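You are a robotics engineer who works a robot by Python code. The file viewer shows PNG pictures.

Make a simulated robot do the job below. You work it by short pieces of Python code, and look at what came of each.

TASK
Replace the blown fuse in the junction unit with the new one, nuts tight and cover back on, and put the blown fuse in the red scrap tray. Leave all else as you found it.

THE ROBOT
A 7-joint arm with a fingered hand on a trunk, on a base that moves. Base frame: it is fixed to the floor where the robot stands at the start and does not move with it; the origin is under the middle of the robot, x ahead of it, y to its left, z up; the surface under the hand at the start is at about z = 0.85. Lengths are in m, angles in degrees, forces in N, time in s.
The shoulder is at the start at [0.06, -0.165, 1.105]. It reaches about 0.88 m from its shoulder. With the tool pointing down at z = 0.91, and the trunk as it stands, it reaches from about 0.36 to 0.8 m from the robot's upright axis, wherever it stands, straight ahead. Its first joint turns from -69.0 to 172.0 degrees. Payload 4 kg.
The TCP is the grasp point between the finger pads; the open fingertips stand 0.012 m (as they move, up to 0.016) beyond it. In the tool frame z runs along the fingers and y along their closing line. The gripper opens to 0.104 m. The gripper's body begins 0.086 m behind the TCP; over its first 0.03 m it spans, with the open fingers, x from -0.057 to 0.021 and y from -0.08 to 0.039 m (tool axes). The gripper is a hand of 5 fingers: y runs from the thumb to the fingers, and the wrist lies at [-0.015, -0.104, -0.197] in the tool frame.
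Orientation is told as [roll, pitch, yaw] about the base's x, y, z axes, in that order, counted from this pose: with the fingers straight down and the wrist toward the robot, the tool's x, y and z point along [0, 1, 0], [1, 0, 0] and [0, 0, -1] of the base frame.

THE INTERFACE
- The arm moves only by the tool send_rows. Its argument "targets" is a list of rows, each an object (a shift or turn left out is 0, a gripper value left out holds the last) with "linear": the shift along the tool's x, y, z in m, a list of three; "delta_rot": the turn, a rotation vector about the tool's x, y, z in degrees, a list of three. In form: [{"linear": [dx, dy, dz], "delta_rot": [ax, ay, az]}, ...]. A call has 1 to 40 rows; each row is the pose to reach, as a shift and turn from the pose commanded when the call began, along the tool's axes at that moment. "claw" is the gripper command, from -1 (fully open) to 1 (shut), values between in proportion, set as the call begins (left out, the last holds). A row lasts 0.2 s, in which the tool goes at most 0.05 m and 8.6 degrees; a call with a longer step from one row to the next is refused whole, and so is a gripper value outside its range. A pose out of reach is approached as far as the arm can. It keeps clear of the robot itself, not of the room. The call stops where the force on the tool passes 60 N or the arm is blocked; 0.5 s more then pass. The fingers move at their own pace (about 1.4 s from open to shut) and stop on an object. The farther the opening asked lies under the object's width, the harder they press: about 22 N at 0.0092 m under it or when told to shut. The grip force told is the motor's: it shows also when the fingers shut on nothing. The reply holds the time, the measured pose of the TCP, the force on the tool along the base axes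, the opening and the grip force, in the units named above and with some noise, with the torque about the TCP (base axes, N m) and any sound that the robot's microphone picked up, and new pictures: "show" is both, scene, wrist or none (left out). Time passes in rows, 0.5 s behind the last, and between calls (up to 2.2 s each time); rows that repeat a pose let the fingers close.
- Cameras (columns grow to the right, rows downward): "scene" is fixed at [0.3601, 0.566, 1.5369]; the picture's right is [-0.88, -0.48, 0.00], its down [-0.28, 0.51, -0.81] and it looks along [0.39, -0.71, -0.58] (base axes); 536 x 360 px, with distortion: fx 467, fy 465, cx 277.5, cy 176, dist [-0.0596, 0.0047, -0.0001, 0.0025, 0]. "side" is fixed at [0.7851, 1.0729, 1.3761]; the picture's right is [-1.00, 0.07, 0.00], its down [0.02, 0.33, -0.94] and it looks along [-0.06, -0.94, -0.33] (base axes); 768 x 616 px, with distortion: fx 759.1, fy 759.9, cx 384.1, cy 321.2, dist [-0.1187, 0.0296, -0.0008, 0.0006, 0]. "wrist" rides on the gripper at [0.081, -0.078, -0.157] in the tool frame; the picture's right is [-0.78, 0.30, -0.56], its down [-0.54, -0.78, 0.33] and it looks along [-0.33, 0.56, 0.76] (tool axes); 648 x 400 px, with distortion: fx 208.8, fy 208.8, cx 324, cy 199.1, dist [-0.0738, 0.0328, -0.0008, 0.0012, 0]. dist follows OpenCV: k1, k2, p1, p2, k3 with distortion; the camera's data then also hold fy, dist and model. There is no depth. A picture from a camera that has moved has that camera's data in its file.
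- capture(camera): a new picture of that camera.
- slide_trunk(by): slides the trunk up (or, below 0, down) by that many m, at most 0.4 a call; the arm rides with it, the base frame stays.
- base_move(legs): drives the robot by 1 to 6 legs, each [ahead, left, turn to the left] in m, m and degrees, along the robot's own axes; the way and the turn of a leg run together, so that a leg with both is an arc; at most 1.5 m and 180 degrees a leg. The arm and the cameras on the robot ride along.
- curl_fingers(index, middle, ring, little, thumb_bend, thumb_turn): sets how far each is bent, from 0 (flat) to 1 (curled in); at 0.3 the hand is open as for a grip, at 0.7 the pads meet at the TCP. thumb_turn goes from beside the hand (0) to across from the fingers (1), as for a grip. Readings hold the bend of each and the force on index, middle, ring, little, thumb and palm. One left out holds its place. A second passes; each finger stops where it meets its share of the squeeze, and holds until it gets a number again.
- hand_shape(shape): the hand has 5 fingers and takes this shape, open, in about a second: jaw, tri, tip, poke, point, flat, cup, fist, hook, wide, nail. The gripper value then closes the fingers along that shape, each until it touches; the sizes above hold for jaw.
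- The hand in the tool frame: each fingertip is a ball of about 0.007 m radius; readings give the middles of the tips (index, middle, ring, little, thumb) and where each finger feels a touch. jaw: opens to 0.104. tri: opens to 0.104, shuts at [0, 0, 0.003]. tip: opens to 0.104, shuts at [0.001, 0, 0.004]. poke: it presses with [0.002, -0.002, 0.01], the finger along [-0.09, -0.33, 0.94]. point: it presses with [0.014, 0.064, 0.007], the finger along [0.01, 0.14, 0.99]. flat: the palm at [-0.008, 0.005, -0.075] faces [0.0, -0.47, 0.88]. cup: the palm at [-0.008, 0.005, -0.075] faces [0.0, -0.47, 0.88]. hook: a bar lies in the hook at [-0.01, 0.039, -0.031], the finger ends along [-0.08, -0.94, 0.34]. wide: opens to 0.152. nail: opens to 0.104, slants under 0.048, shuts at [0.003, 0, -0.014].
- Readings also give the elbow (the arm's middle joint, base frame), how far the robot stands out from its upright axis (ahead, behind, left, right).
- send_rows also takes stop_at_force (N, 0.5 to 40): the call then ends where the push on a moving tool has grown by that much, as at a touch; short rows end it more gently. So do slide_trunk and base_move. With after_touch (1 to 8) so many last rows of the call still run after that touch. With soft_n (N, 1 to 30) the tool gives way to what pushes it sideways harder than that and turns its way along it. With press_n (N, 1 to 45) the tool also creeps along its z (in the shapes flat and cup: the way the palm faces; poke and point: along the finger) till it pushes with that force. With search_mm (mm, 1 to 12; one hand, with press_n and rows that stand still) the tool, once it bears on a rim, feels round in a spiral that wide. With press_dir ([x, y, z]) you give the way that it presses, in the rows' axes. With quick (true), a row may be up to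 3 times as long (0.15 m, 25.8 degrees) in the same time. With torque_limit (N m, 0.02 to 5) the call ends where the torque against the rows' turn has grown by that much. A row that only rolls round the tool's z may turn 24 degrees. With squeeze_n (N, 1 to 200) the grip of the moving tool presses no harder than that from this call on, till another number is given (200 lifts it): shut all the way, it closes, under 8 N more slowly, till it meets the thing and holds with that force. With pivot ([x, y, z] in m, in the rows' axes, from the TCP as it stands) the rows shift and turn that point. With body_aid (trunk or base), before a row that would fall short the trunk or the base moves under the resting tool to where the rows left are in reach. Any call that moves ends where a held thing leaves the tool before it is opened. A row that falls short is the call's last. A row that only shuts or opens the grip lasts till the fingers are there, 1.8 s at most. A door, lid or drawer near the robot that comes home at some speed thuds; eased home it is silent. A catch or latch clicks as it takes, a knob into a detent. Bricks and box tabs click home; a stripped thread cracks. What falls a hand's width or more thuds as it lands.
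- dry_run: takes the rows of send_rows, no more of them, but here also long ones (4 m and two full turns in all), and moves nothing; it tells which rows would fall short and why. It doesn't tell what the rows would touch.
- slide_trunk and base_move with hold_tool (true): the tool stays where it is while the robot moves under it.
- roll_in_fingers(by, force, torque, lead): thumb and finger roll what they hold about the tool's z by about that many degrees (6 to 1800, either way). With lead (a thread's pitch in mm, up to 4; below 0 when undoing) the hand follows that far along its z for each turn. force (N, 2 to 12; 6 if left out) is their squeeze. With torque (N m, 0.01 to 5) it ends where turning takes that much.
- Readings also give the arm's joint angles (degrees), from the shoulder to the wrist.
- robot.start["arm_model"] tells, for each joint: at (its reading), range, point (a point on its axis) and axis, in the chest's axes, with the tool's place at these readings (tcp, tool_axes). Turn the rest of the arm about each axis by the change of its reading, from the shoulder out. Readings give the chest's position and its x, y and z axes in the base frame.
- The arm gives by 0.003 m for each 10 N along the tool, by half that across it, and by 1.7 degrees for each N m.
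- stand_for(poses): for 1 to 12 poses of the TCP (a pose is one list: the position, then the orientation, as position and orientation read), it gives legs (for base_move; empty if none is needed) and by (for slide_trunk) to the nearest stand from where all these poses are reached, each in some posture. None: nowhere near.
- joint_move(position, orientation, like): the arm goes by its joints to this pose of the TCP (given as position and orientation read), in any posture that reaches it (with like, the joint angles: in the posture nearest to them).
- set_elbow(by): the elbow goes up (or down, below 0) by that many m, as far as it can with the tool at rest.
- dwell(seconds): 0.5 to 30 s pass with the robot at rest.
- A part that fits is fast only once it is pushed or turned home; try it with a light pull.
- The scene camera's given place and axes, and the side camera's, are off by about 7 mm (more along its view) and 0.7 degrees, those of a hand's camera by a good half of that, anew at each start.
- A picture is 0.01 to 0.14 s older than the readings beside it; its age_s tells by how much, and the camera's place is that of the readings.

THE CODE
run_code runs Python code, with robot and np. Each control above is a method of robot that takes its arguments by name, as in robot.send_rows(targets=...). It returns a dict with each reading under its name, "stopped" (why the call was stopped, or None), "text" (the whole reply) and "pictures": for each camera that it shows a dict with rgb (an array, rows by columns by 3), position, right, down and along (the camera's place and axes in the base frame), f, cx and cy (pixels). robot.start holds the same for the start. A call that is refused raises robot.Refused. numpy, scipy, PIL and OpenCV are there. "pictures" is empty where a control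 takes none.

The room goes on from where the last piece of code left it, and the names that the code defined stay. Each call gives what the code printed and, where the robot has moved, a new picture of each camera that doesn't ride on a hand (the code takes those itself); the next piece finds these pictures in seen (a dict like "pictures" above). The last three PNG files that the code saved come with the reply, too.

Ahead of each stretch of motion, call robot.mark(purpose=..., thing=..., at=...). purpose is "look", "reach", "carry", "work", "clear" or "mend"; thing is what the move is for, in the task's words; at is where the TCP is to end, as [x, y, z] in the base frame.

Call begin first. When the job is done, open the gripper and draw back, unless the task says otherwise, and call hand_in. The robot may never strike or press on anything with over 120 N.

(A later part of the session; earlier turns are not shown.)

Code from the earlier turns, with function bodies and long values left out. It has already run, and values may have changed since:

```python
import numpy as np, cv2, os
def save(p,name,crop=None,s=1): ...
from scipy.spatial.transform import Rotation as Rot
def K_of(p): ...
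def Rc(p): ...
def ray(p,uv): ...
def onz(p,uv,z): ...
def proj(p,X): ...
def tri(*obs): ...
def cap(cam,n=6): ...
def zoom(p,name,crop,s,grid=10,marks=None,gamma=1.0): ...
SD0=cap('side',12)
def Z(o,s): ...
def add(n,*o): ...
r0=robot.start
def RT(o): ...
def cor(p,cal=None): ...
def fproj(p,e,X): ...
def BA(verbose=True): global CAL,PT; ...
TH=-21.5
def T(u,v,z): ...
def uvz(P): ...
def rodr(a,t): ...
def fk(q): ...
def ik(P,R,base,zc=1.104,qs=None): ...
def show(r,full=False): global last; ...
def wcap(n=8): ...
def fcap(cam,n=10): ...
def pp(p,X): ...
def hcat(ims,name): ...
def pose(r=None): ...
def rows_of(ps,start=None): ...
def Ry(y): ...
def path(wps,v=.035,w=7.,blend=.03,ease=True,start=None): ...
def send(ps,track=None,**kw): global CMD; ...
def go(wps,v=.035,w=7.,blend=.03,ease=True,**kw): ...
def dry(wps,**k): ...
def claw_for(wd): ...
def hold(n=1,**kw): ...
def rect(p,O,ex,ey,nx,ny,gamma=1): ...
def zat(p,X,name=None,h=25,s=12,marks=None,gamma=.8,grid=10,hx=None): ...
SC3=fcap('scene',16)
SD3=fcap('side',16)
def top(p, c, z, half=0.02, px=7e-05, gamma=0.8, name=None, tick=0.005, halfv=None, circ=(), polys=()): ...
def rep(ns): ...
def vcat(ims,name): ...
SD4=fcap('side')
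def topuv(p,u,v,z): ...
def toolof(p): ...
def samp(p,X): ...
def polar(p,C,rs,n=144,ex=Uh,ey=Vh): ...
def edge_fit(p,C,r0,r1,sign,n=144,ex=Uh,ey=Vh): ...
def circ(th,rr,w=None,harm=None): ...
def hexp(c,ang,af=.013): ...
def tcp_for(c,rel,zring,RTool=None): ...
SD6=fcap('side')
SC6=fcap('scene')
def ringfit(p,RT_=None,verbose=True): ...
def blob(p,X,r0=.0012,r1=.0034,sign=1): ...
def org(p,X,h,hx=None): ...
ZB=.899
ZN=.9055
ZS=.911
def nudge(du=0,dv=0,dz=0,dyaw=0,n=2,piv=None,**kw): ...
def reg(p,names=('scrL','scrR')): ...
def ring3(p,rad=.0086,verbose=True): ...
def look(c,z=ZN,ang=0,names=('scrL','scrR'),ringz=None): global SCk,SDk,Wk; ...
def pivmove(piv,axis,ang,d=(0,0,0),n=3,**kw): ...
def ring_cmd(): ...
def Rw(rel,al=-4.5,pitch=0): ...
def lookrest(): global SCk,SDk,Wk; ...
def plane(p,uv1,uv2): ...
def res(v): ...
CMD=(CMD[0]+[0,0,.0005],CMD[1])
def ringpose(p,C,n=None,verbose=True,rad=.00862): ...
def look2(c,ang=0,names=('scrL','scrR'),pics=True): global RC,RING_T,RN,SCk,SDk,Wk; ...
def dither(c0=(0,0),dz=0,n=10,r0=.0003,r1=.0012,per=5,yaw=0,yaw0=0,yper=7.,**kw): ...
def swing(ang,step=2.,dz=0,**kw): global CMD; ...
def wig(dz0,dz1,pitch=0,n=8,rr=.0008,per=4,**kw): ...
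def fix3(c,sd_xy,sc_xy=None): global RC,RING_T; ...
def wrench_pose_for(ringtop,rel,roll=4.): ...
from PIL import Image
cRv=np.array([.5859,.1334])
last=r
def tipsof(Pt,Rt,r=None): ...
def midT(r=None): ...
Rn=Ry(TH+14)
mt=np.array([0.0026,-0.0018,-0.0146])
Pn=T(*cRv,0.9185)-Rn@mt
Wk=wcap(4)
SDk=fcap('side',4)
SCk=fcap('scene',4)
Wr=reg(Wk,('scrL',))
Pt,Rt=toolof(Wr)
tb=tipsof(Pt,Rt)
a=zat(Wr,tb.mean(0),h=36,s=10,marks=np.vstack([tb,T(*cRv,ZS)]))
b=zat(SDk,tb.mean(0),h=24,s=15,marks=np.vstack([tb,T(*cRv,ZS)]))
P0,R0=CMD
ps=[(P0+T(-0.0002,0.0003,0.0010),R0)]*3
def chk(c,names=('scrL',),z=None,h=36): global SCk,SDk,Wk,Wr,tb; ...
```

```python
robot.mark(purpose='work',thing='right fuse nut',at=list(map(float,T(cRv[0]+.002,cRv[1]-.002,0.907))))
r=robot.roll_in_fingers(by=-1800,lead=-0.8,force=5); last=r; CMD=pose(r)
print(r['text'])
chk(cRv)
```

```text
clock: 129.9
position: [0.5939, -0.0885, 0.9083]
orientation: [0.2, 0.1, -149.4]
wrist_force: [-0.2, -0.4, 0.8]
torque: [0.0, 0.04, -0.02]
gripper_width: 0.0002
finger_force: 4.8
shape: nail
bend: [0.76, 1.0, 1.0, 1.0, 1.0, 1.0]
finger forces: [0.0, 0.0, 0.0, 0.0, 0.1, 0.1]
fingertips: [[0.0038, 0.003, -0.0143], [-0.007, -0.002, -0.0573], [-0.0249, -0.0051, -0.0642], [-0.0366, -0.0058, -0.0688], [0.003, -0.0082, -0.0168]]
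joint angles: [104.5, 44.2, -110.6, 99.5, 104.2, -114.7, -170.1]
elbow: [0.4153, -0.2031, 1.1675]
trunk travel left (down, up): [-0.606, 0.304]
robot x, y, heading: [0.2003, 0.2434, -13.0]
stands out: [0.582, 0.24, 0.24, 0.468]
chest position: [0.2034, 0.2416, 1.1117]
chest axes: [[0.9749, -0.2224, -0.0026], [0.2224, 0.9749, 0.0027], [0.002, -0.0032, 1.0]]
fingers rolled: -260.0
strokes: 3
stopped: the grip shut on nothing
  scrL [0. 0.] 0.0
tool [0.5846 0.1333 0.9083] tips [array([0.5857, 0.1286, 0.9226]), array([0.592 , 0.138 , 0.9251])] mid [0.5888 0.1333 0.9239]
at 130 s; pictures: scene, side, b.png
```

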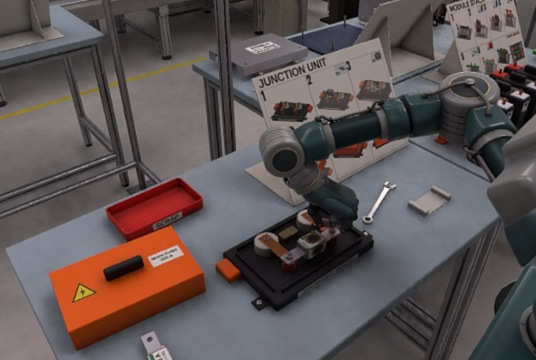

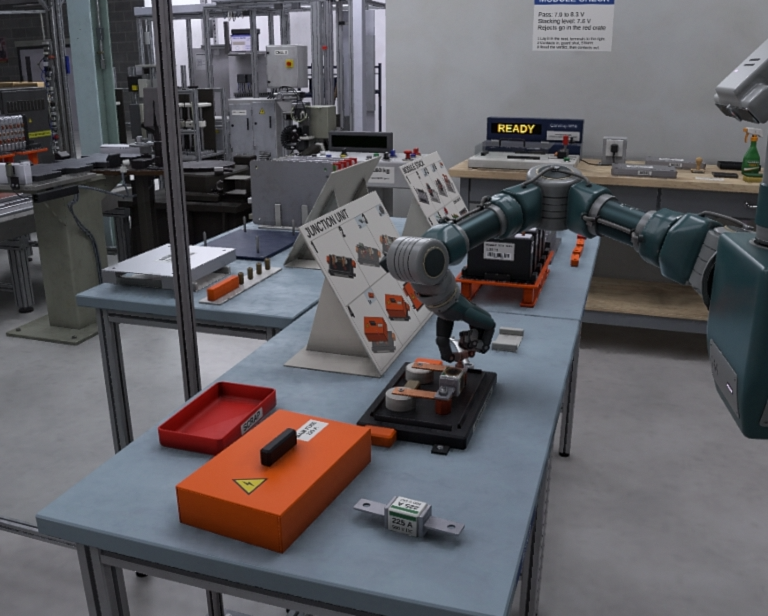

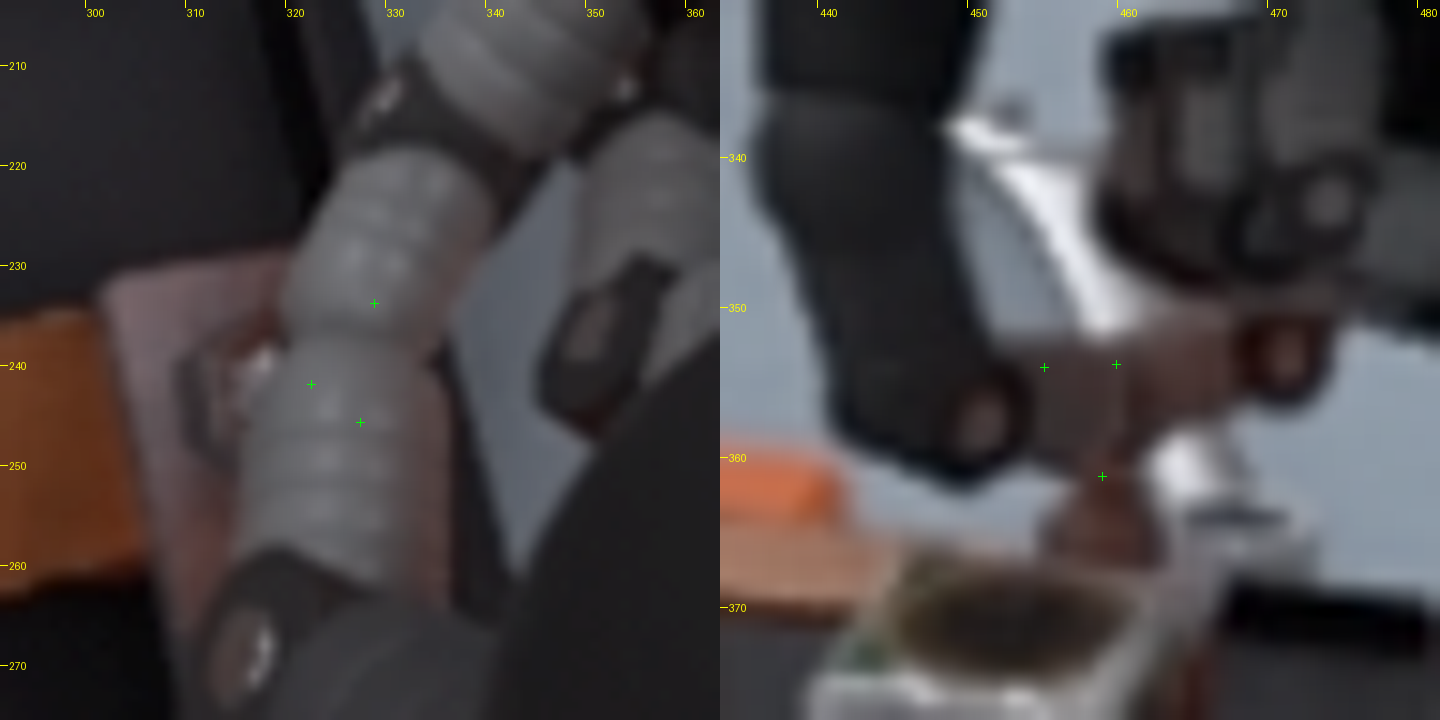

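```python
SDn=fcap('side',10); SCn=fcap('scene',10)
def dif(a,b):
    a=a['rgb'].astype(float); b=b['rgb'].astype(float)
    a=a*(b.mean()/a.mean())
    return Image.fromarray(np.uint8(np.clip(np.abs(cv2.GaussianBlur(a-b,(3,3),0))*4,0,255)))
hcat([dif(SDn,SD6),dif(SCn,SC6)],'/tmp/d.png')
X=T(*cRv,0.906)
mk=np.array([T(*cRv,z) for z in (ZB,ZN,ZS)])
hcat([zat(SD3,X,h=14,s=24,marks=mk),zat(SDn,X,h=14,s=24,marks=mk)],'/tmp/a.png')
Wk=wcap(8)
hcat([zat(SC3,X,h=14,s=24,marks=mk),zat(SCn,X,h=14,s=24,marks=mk)],'/tmp/b.png')
```

```text
at 130 s; pictures: d.png, a.png, b.png
```

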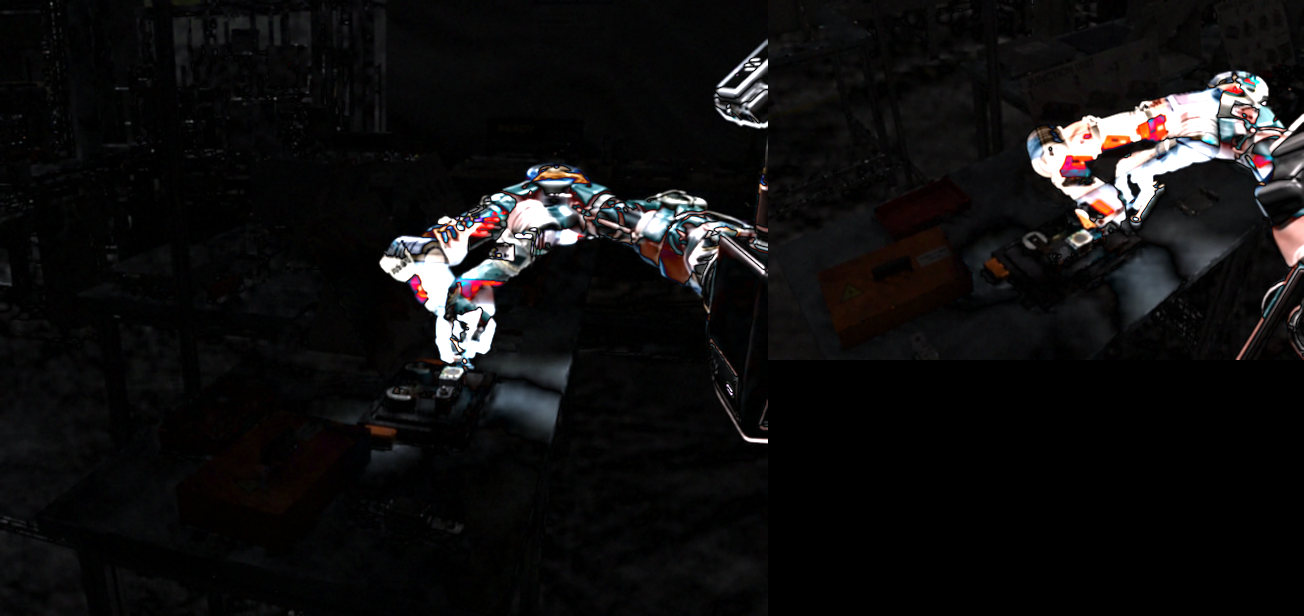

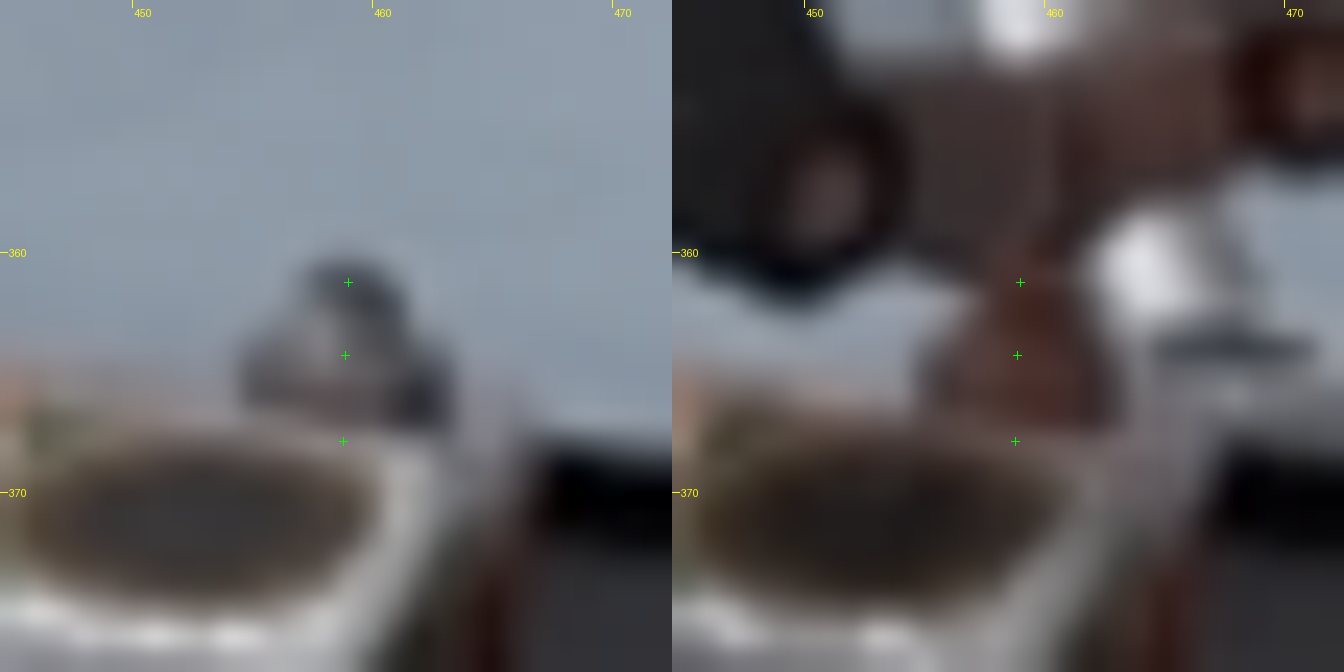

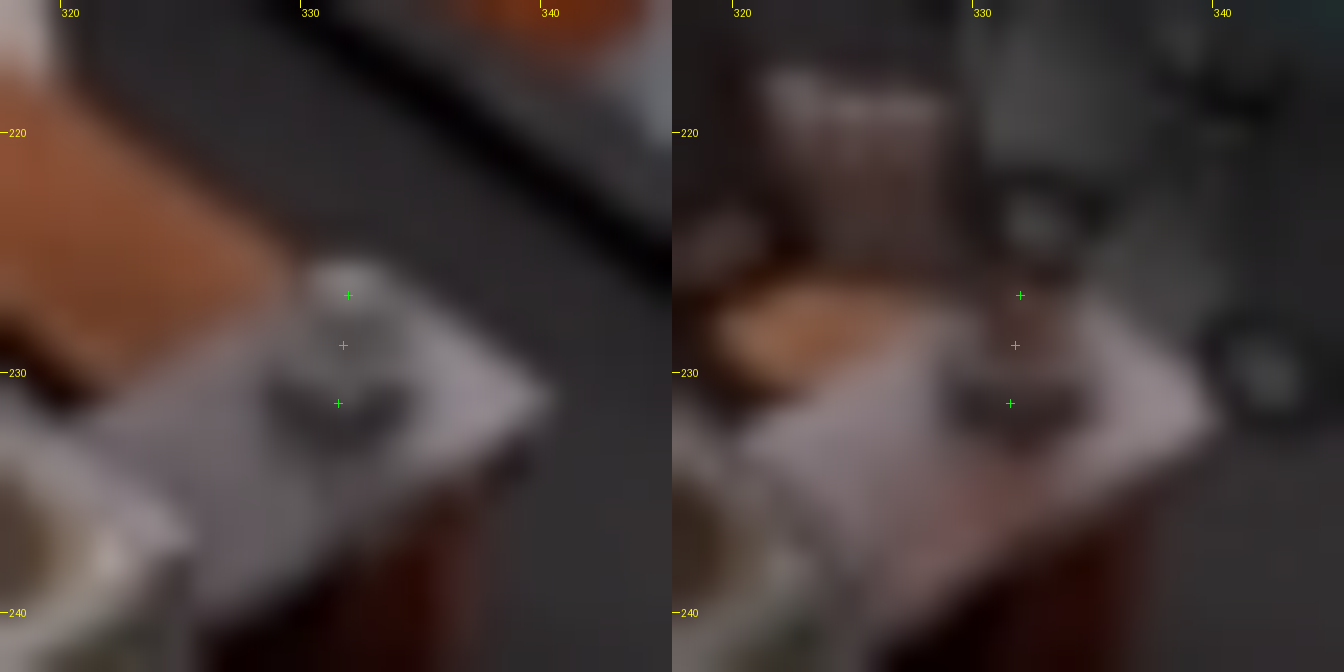

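```python
print(r0['position'],r0['orientation'],r0['fingertips'] if 'fingertips' in r0 else None) if isinstance(r0,dict) else print(type(r0))
st=robot.start
P_,R_=np.array(st['position']),RT(st['orientation'])
tp0=np.array([P_+R_@np.array(t) for t in st['fingertips']])
print(st['fingertips'],st['bend'])
a=zat(SD0,P_+R_@np.array([0,0,-0.04]),h=55,s=7,marks=tp0)
ims=[a]
for nm_ in ['SD1','SD2','SD3','SD4']:
    pass
Image.fromarray(np.uint8(SD3['rgb'])).crop((380,200,680,440)).resize((1200,960),Image.LANCZOS).save('/tmp/b.png')
Image.fromarray(np.uint8(SD4['rgb'])).crop((380,200,680,440)).resize((1200,960),Image.LANCZOS).save('/tmp/c.png')
a.save('/tmp/a.png')
print(last['text'])
```

```text
[0.4886, -0.1839, 1.0302] [0.1, 0.1, 0.0] [[0.0061, 0.0577, 0.003], [-0.0114, 0.0588, 0.0043], [-0.0287, 0.0589, 0.0002], [-0.0433, 0.0571, -0.0197], [0.0004, -0.059, 0.0022]]
[[0.0061, 0.0577, 0.003], [-0.0114, 0.0588, 0.0043], [-0.0287, 0.0589, 0.0002], [-0.0433, 0.0571, -0.0197], [0.0004, -0.059, 0.0022]] [0.3, 0.3, 0.3, 0.3, 0.3, 0.97]
clock: 129.9
position: [0.5939, -0.0885, 0.9083]
orientation: [0.2, 0.1, -149.4]
wrist_force: [-0.2, -0.4, 0.8]
torque: [0.0, 0.04, -0.02]
gripper_width: 0.0002
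finger_force: 4.8
shape: nail
bend: [0.76, 1.0, 1.0, 1.0, 1.0, 1.0]
finger forces: [0.0, 0.0, 0.0, 0.0, 0.1, 0.1]
fingertips: [[0.0038, 0.003, -0.0143], [-0.007, -0.002, -0.0573], [-0.0249, -0.0051, -0.0642], [-0.0366, -0.0058, -0.0688], [0.003, -0.0082, -0.0168]]
joint angles: [104.5, 44.2, -110.6, 99.5, 104.2, -114.7, -170.1]
elbow: [0.4153, -0.2031, 1.1675]
trunk travel left (down, up): [-0.606, 0.304]
robot x, y, heading: [0.2003, 0.2434, -13.0]
stands out: [0.582, 0.24, 0.24, 0.468]
chest position: [0.2034, 0.2416, 1.1117]
chest axes: [[0.9749, -0.2224, -0.0026], [0.2224, 0.9749, 0.0027], [0.002, -0.0032, 1.0]]
fingers rolled: -260.0
strokes: 3
stopped: the grip shut on nothing
at 130 s; pictures: b.png, c.png, a.png
```

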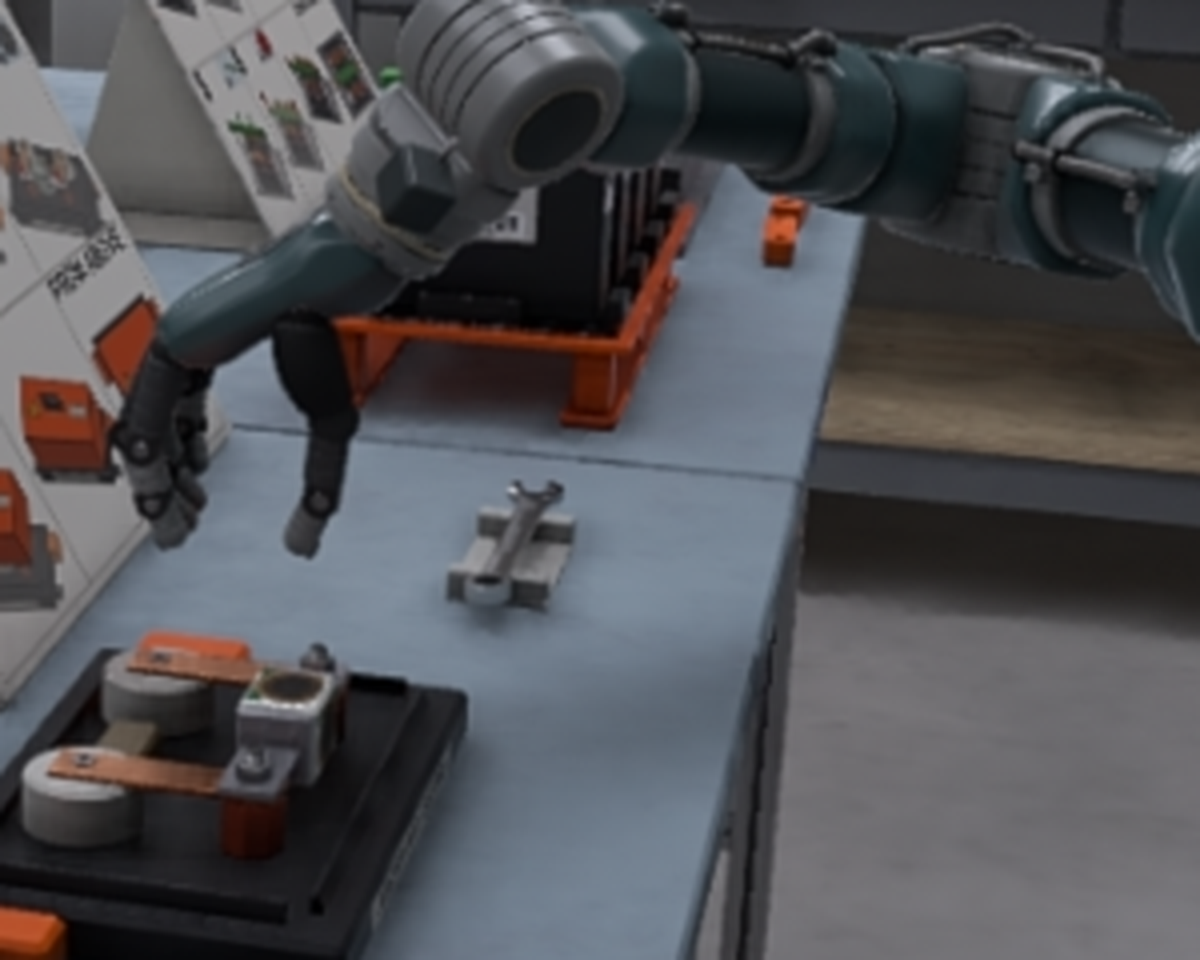

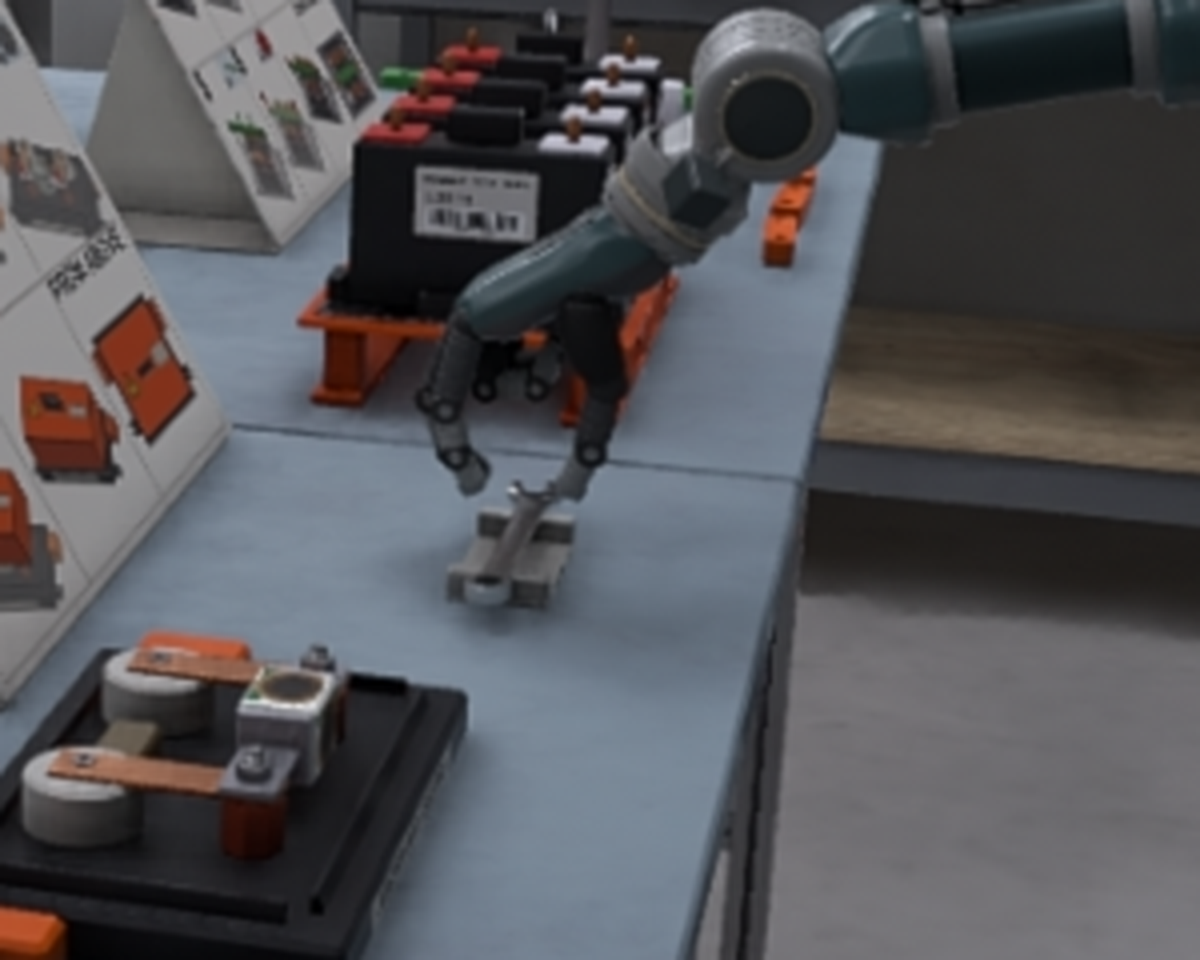

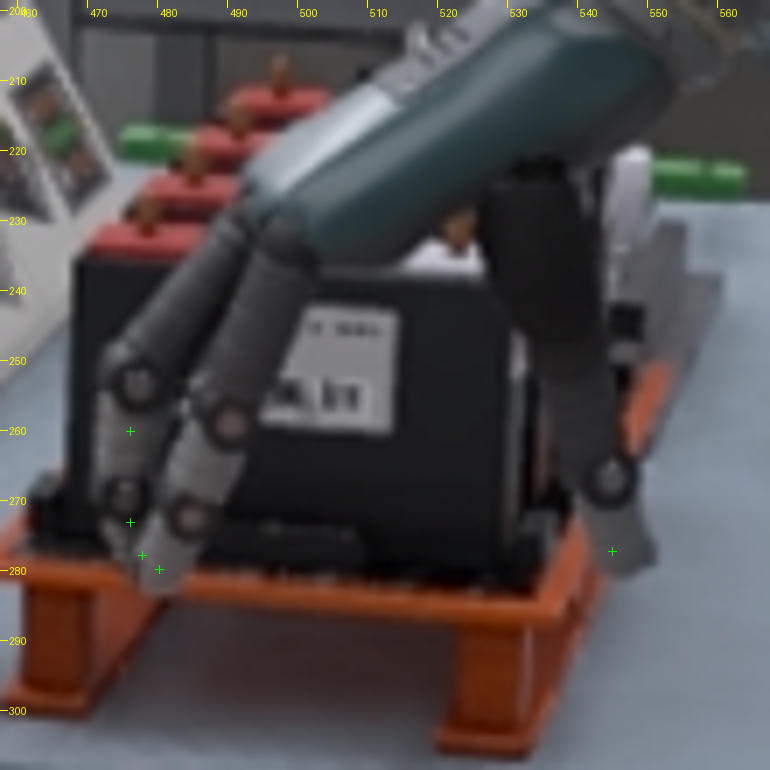

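```python
R0=Ry(TH)
it=np.array([0.001,0.055,0.003])
Pt_=T(cRv[0]+0.019,cRv[1],0.922)-R0@it
P0,Rc0=CMD
wps=[(P0+np.array([0,0,0.016]),Ry(-143)),(T(.575,.131,0.932),Ry(-70)),(Pt_,R0)]
ps=path(wps,v=0.02,w=8.0,blend=0.01)
print(len(ps)); print(dry(wps))
robot.mark(purpose='mend',thing='right fuse nut',at=list(map(float,Pt_)))
r=send(ps,claw=claw_for(0.095),squeeze_n=200)
print(last['fingertips'],last['bend'],last['joint angles'])
Wk=wcap(6); SDk=fcap('side',6); SCk=fcap('scene',4)
Wr=reg(Wk,('scrL',))
Pt,Rt=toolof(Wr); tb=tipsof(Pt,Rt); print('tool',uvz(Pt).round(4),'tips',[uvz(t).round(4) for t in tb])
mk=np.vstack([tb,T(*cRv,ZS)])
hcat([zat(Wr,tb[0],h=45,s=8,marks=mk),zat(SDk,tb[0]+np.array([0,0,.012]),h=30,s=12,marks=mk)],'/tmp/b.png')
```

```text
17
would fall short: row 2, 3, 4, 5, 6, 7, 8, 9, 10, 11, 12, 13, 14, 15, 16, 17, 18, 19, 20 (row 2: joint 6, 7 at its end (1 is at the shoulder); short by 0.009 m and 8.0 degrees; another posture of the arm reaches the last pose; with body_aid the robot looks for a place from which the rows are in reach)
fingertips at the last pose, as now bent (base frame): [[0.564, -0.076, 0.937], [0.554, -0.085, 0.98], [0.544, -0.099, 0.987], [0.539, -0.11, 0.992], [0.552, -0.072, 0.939]]
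None
t 130.6 uvz [0.5816 0.1313 0.915 ] ori [0.7, 0.1, -147.0] F(uvz) [ 0.5 -3.5  0.4] tq [0.05, -0.04, -0.11] w 0.0852 g 0.1 [0.1, 0.0, 0.1, 0.0, 1.1, 0.0] stop None
    touch: [-, -, -, -, [-0.0036, -0.0386, 0.0002]] | out of reach, approached as far as the arm can: row 1 (row 1: joint 6, 7 at its end (1 is at the shoulder); short by 0.004 m and 2.0 degrees) | joints allow a turn about the tool's z of: [340.0, 0.0]
[[-0.0027, 0.0452, 0.0048], [-0.0085, -0.0036, -0.0504], [-0.0254, -0.0071, -0.0585], [-0.0379, -0.0065, -0.0646], [0.0041, -0.037, 0.0052]] [0.39, 0.95, 0.97, 0.99, 0.38, 1.0] [105.3, 44.5, -110.3, 100.7, 103.2, -115.6, -171.8]
  scrL [0. 0.] 0.0
tool [0.5842 0.1334 0.9151] tips [array([0.5561, 0.098 , 0.9101]), array([0.6089, 0.1613, 0.9101])]
at 131 s; pictures: scene, side, b.png
```

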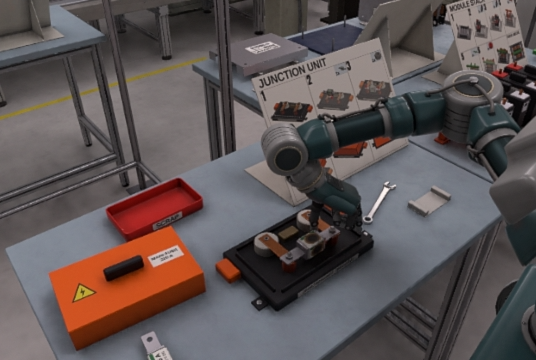

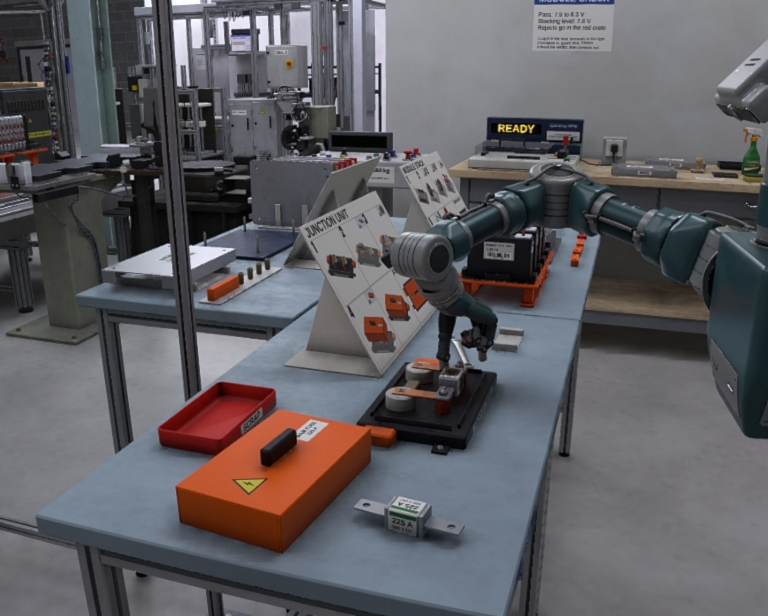

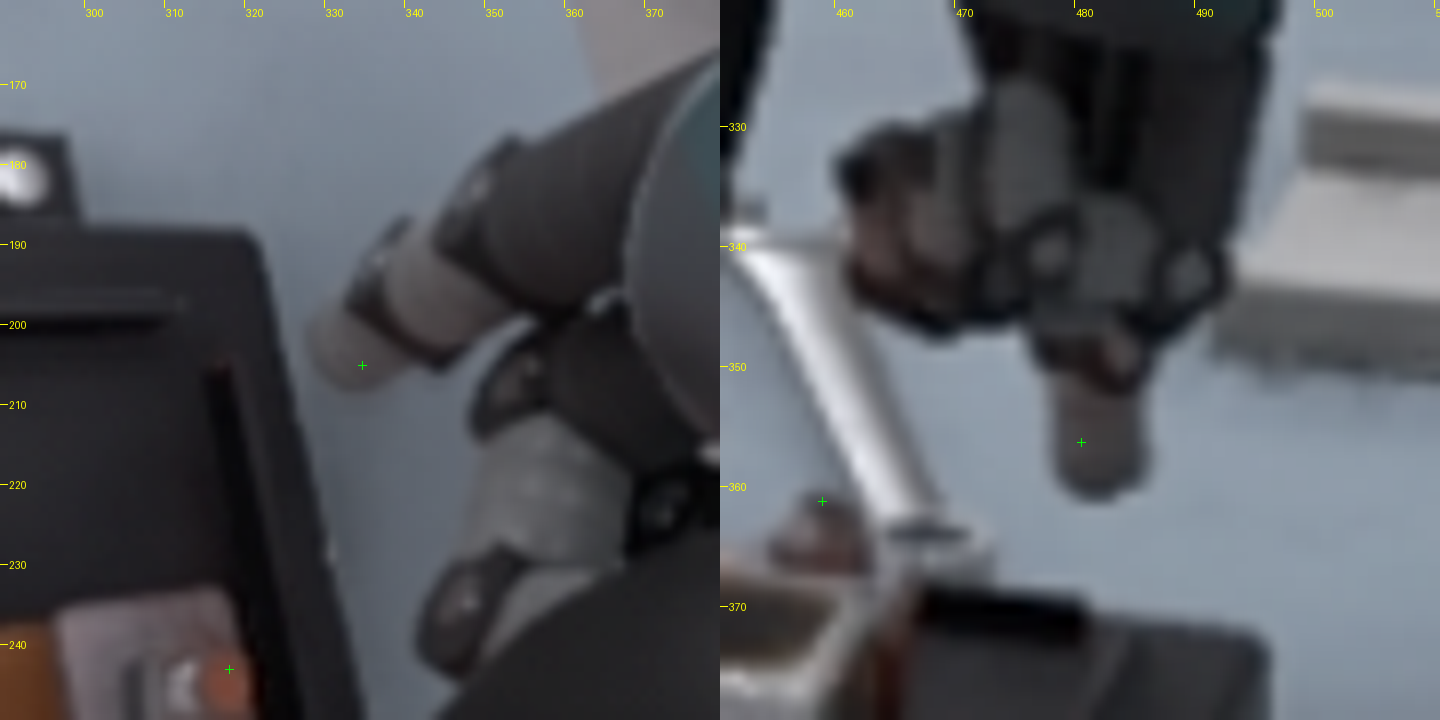

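```python
def ok(ps):
    d=robot.dry_run(targets=rows_of(ps)); t=d['text'].split('\n')[0]
    if 'every row is in reach' not in d['text']: print(d['text'][:400]); return False
    return True
CMD=pose(last)
P0,Rc0=CMD
it=np.array([-0.001,0.052,0.004])
Pt_=T(cRv[0]+0.020,cRv[1],0.921)-R0@it
Pup=T(.578,.131,0.938)
ps=path([(Pup,Ry(198))],v=0.012,w=8,ease=False)
for y_ in np.arange(186,19,-16.6): ps.append((Pup,Ry(y_)))
ps+=path([(T(.562,.132,0.932),Ry(-5)),(Pt_,R0)],v=0.012,w=8,blend=0.008,start=ps[-1])
print(len(ps))
if ok(ps):
    robot.mark(purpose='mend',thing='right fuse nut',at=list(map(float,Pt_)))
    r=send(ps)
    print(last['fingertips'],last['bend'],last['joint angles'])
    Wk=wcap(6); SDk=fcap('side',6); SCk=fcap('scene',4)
    Wr=reg(Wk,('scrL',))
    Pt,Rt=toolof(Wr); tb=tipsof(Pt,Rt); print('tool',uvz(Pt).round(4),'tips',[uvz(t).round(4) for t in tb])
    mk=np.vstack([tb,T(*cRv,ZS)])
    hcat([zat(Wr,tb[0],h=45,s=8,marks=mk),zat(SDk,tb[0]+np.array([0,0,.012]),h=30,s=12,marks=mk)],'/tmp/b.png')
```

```text
20
would fall short: row 13, 14, 15, 16, 17, 18, 19, 20 (row 13: joint 6, 7 at its end (1 is at the shoulder); short by 0.001 m and 167.0 degrees; another posture of the arm reaches the last pose; with body_aid the robot looks for a place from which the rows are in reach)
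fingertips at the last pose, as now bent (base frame): [[0.613, -0.093, 0.919], [0.56, -0.082, 0.973], [0.551, -0.096, 0.979], [0.
at 131 s; pictures: scene, side
```

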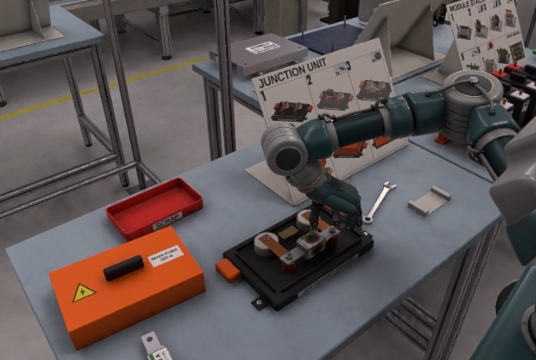

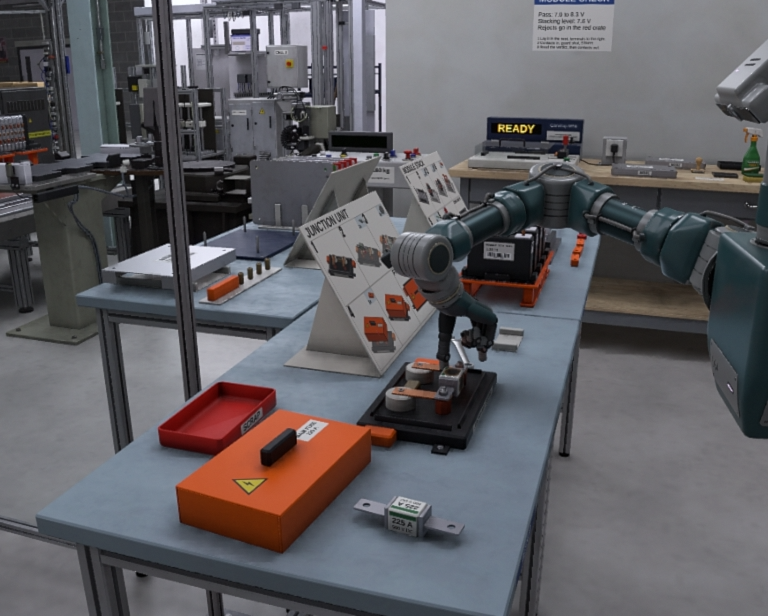

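```python
def rows_of(ps):
    P0,R0_=CMD;out=[];prev=np.zeros(3)
    for P,R in ps:
        rv=np.degrees(Rot.from_matrix(R0_.T@R).as_rotvec());n=np.linalg.norm(rv)
        if n>1e-6:
            c=[rv,rv*(n-360)/n,rv*(n+360)/n];rv=min(c,key=lambda x:np.linalg.norm(x-prev))
        prev=rv
        out.append({'linear':[float(x) for x in R0_.T@(P-P0)],'delta_rot':[float(x) for x in rv]})
    return out
print(np.round([r_['delta_rot'] for r_ in rows_of(ps)],1)[[0,1,2,11,12,13,-1]])
if ok(ps):
    robot.mark(purpose='mend',thing='right fuse nut',at=list(map(float,Pt_)))
    r=send(ps)
    print(last['fingertips'],last['bend'],last['joint angles'])
    Wk=wcap(6); SDk=fcap('side',6); SCk=fcap('scene',4)
    Wr=reg(Wk,('scrL',))
    Pt,Rt=toolof(Wr); tb=tipsof(Pt,Rt); print('tool',uvz(Pt).round(4),'tips',[uvz(t).round(4) for t in tb])
    mk=np.vstack([tb,T(*cRv,ZS)])
    hcat([zat(Wr,tb[0],h=45,s=8,marks=mk),zat(SDk,tb[0]+np.array([0,0,.012]),h=30,s=12,marks=mk)],'/tmp/b.png')
```

```text
[[-1.000e-01 -3.000e-01  7.500e+00]
 [-2.000e-01 -7.000e-01  1.500e+01]
 [-3.000e-01 -7.000e-01  2.700e+01]
 [-1.100e+00  1.000e-01  1.764e+02]
 [-1.200e+00  3.000e-01  1.930e+02]
 [-1.200e+00  4.000e-01  1.971e+02]
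 [-1.300e+00  9.000e-01  2.345e+02]]
t 135.2 uvz [0.5536 0.1387 0.9236] ori [0.1, 0.1, -20.9] F(uvz) [ 0.2 -0.9 -0.1] tq [0.0, 0.01, 0.0] w 0.0918 g 0.2 [0.0, 0.1, 0.0, 0.0, 0.0, 0.0] stop None
    joints allow a turn about the tool's z of: [100.0, -240.0]
[[0.0008, 0.0545, 0.0029], [-0.0086, -0.004, -0.0463], [-0.0252, -0.0068, -0.055], [-0.0355, -0.0081, -0.0619], [0.0004, -0.0559, 0.0029]] [0.34, 0.93, 0.95, 0.96, 0.34, 0.98] [119.5, 77.5, -119.6, 139.3, 57.9, -73.0, 75.3]
  scrL [-1.27  0.23] 1.93
tool [0.5543 0.1379 0.9243] tips [array([0.6088, 0.1393, 0.9211]), array([0.4984, 0.1377, 0.9217])]
at 135 s; pictures: scene, side, b.png
```

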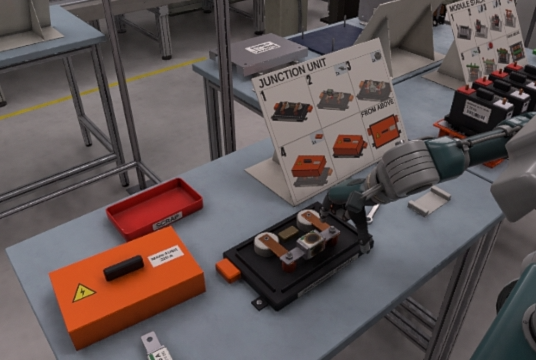

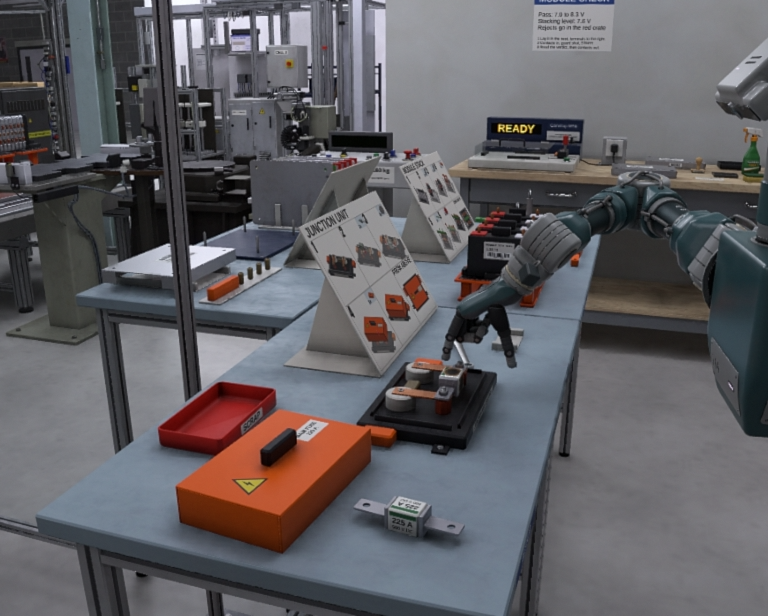

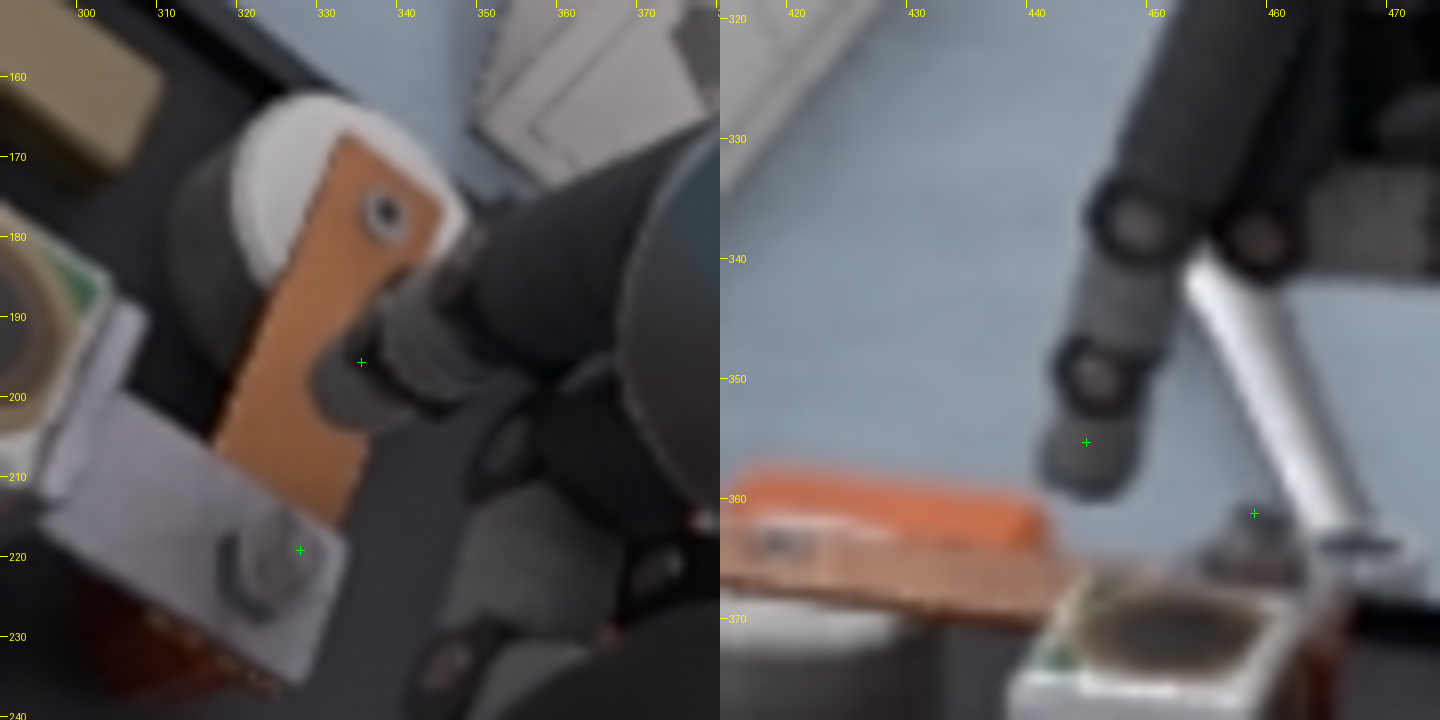

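```python
Pm,Rm_=pose(last); CMD=((Pm+Pt)/2,Rm_)
IT=np.array([0.0008,0.0545,0.0029]); R0=Ry(TH)
def fing(c,rad,th,z,R=None):
    R=R0 if R is None else R
    return (T(c[0]+rad*np.cos(np.radians(th)),c[1]+rad*np.sin(np.radians(th)),z)-R@IT,R)
ps=[fing(cRv,.020,40,.9185),fing(cRv,.018,70,.9150),fing(cRv,.017,88,.9115),fing(cRv,.017,90,.9095),fing(cRv,.017,90,.908),fing(cRv,.017,90,.9065),fing(cRv,.017,90,.905),fing(cRv,.017,90,.9035)]
def fchk(c,names=('scrL','scrR'),ang=None,zn=None):
    global Wk,SDk,SCk,Wr,tb,Pt,Rt
    Wk=wcap(6); SDk=fcap('side',6); SCk=fcap('scene',4)
    Wr=reg(Wk,names) if names else Wk
    Pt,Rt=toolof(Wr); tb=tipsof(Pt,Rt); tr=tipsof(*pose(last))
    d=(uvz(tb[0])[:2]-c)*1000; d2=(uvz(tr[0])[:2]-c)*1000
    print('index(pic) rel',d.round(1),'R %.1f th %.0f z %.4f'%(np.hypot(*d),np.degrees(np.arctan2(d[1],d[0])),tb[0][2]),'| readings',d2.round(1),'z %.4f'%tr[0][2], 'tip',last['fingertips'][0])
    mk=np.vstack([tb[0],T(*c,ZS),T(*c,ZN),T(*c,ZB)])
    hcat([zat(Wr,T(*c,ZN),h=24,s=15,marks=mk),zat(SDk,T(*c,.91),h=18,s=20,marks=mk)],'/tmp/b.png')
if ok(ps):
    robot.mark(purpose='reach',thing='right fuse nut',at=list(map(float,ps[-3][0])))
    r=send(ps,stop_at_force=2.0)
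    fchk(cRv)
```

```text
t 137.5 uvz [0.532  0.1488 0.9113] ori [0.0, -0.3, -21.6] F(uvz) [ 0.1 -0.9  2. ] tq [-0.04, -0.11, 0.01] w 0.0924 g 0.2 [1.8, 0.0, 0.0, 0.0, 0.0, 0.1] stop stopped in row 7: the force on the tool changed by as much as was asked; the commanded pose now lies on the row's line, as far along as the tool got
    touch: [[-0.0003, 0.054, 0.0101], -, -, -, -] | joints allow a turn about the tool's z of: [90.0, -240.0] | stopped in row 7: the force on the tool changed by as much as was asked; the commanded pose now lies on the row's line, as far along as the tool got
  scrL [ 0.12 -0.63] 1.86  scrR [ 0.59 -1.13] 2.03
index(pic) rel [ 0.2 15.1] R 15.1 th 89 z 0.9073 | readings [ 0.5 15. ] z 0.9078 tip [-0.0003, 0.0544, 0.0038]
at 138 s; pictures: scene, side, b.png
```

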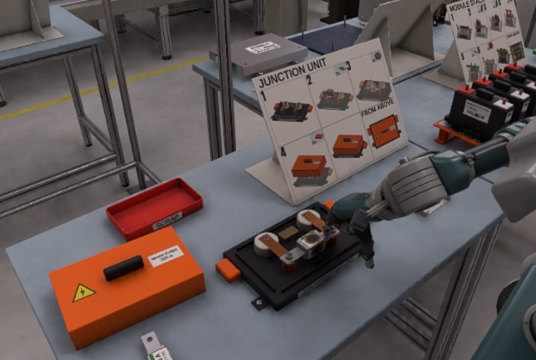

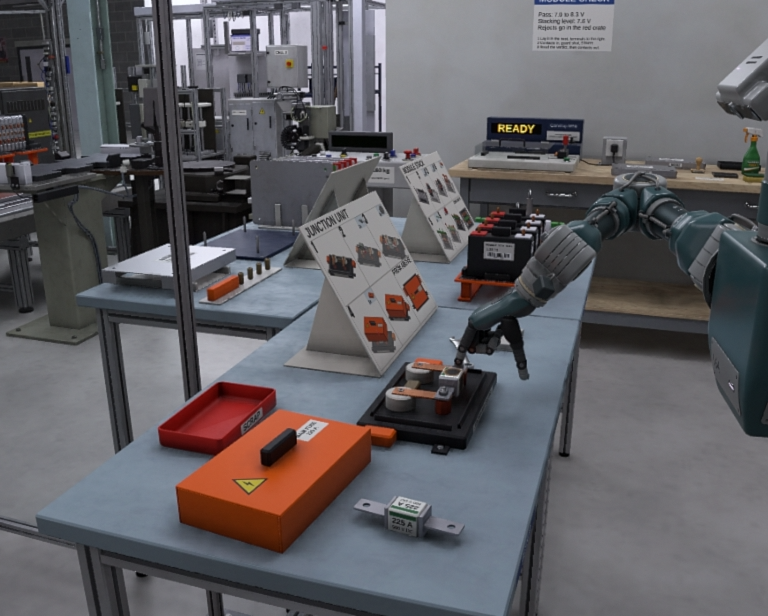

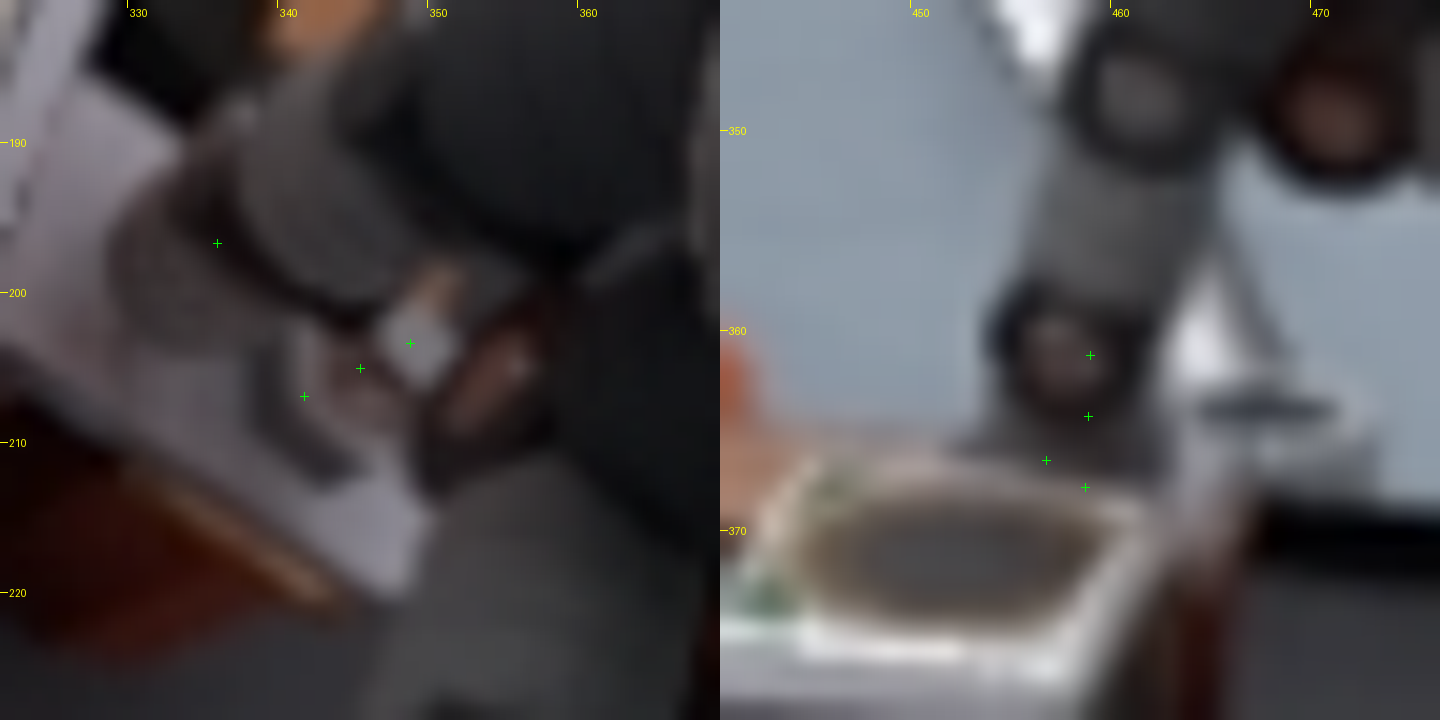

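```python
IT=np.array([0.0002,0.0544,0.0034]); CMD=(pose(last)[0],R0)
def orb(c,th,z,R=0.0122,e=0.0005,off=(0,0)):
    t=np.radians(th)
    u=c[0]+off[0]-e+(R+e)*np.cos(t); v=c[1]+off[1]+R*np.sin(t)
    return (T(u,v,z)-R0@IT,R0)
ZO=0.9091
ps=[orb(cRv,95,ZO,R=.0135)]+[orb(cRv,t,ZO) for t in (110,130,150,170,190,205)]
robot.mark(purpose='work',thing='right fuse nut',at=list(map(float,ps[-1][0])))
r=send(ps+[ps[-1]]); fchk(cRv)
```

```text
t 138.4 uvz [0.5296 0.1454 0.9132] ori [0.3, 0.3, -21.6] F(uvz) [-0.2  0.6  0.3] tq [0.0, 0.06, 0.04] w 0.0933 g 0.0 [1.1, 0.0, 0.1, 0.0, 0.1, 0.1] stop None
    touch: [[-0.0053, 0.0573, 0.0043], -, -, -, -] | out of reach, approached as far as the arm can: row 2 (row 2: joint 4 at its end (1 is at the shoulder); short by 0.004 m and 0.0 degrees) | joints allow a turn about the tool's z of: [90.0, -240.0]
  scrL [ 0.31 -0.7 ] 1.83  scrR [ 0.47 -1.28] 1.88
index(pic) rel [-2.2 13.8] R 13.9 th 99 z 0.9086 | readings [-1.9 12.6] z 0.9091 tip [0.0007, 0.0545, 0.0038]
at 138 s; pictures: scene, side, b.png
```

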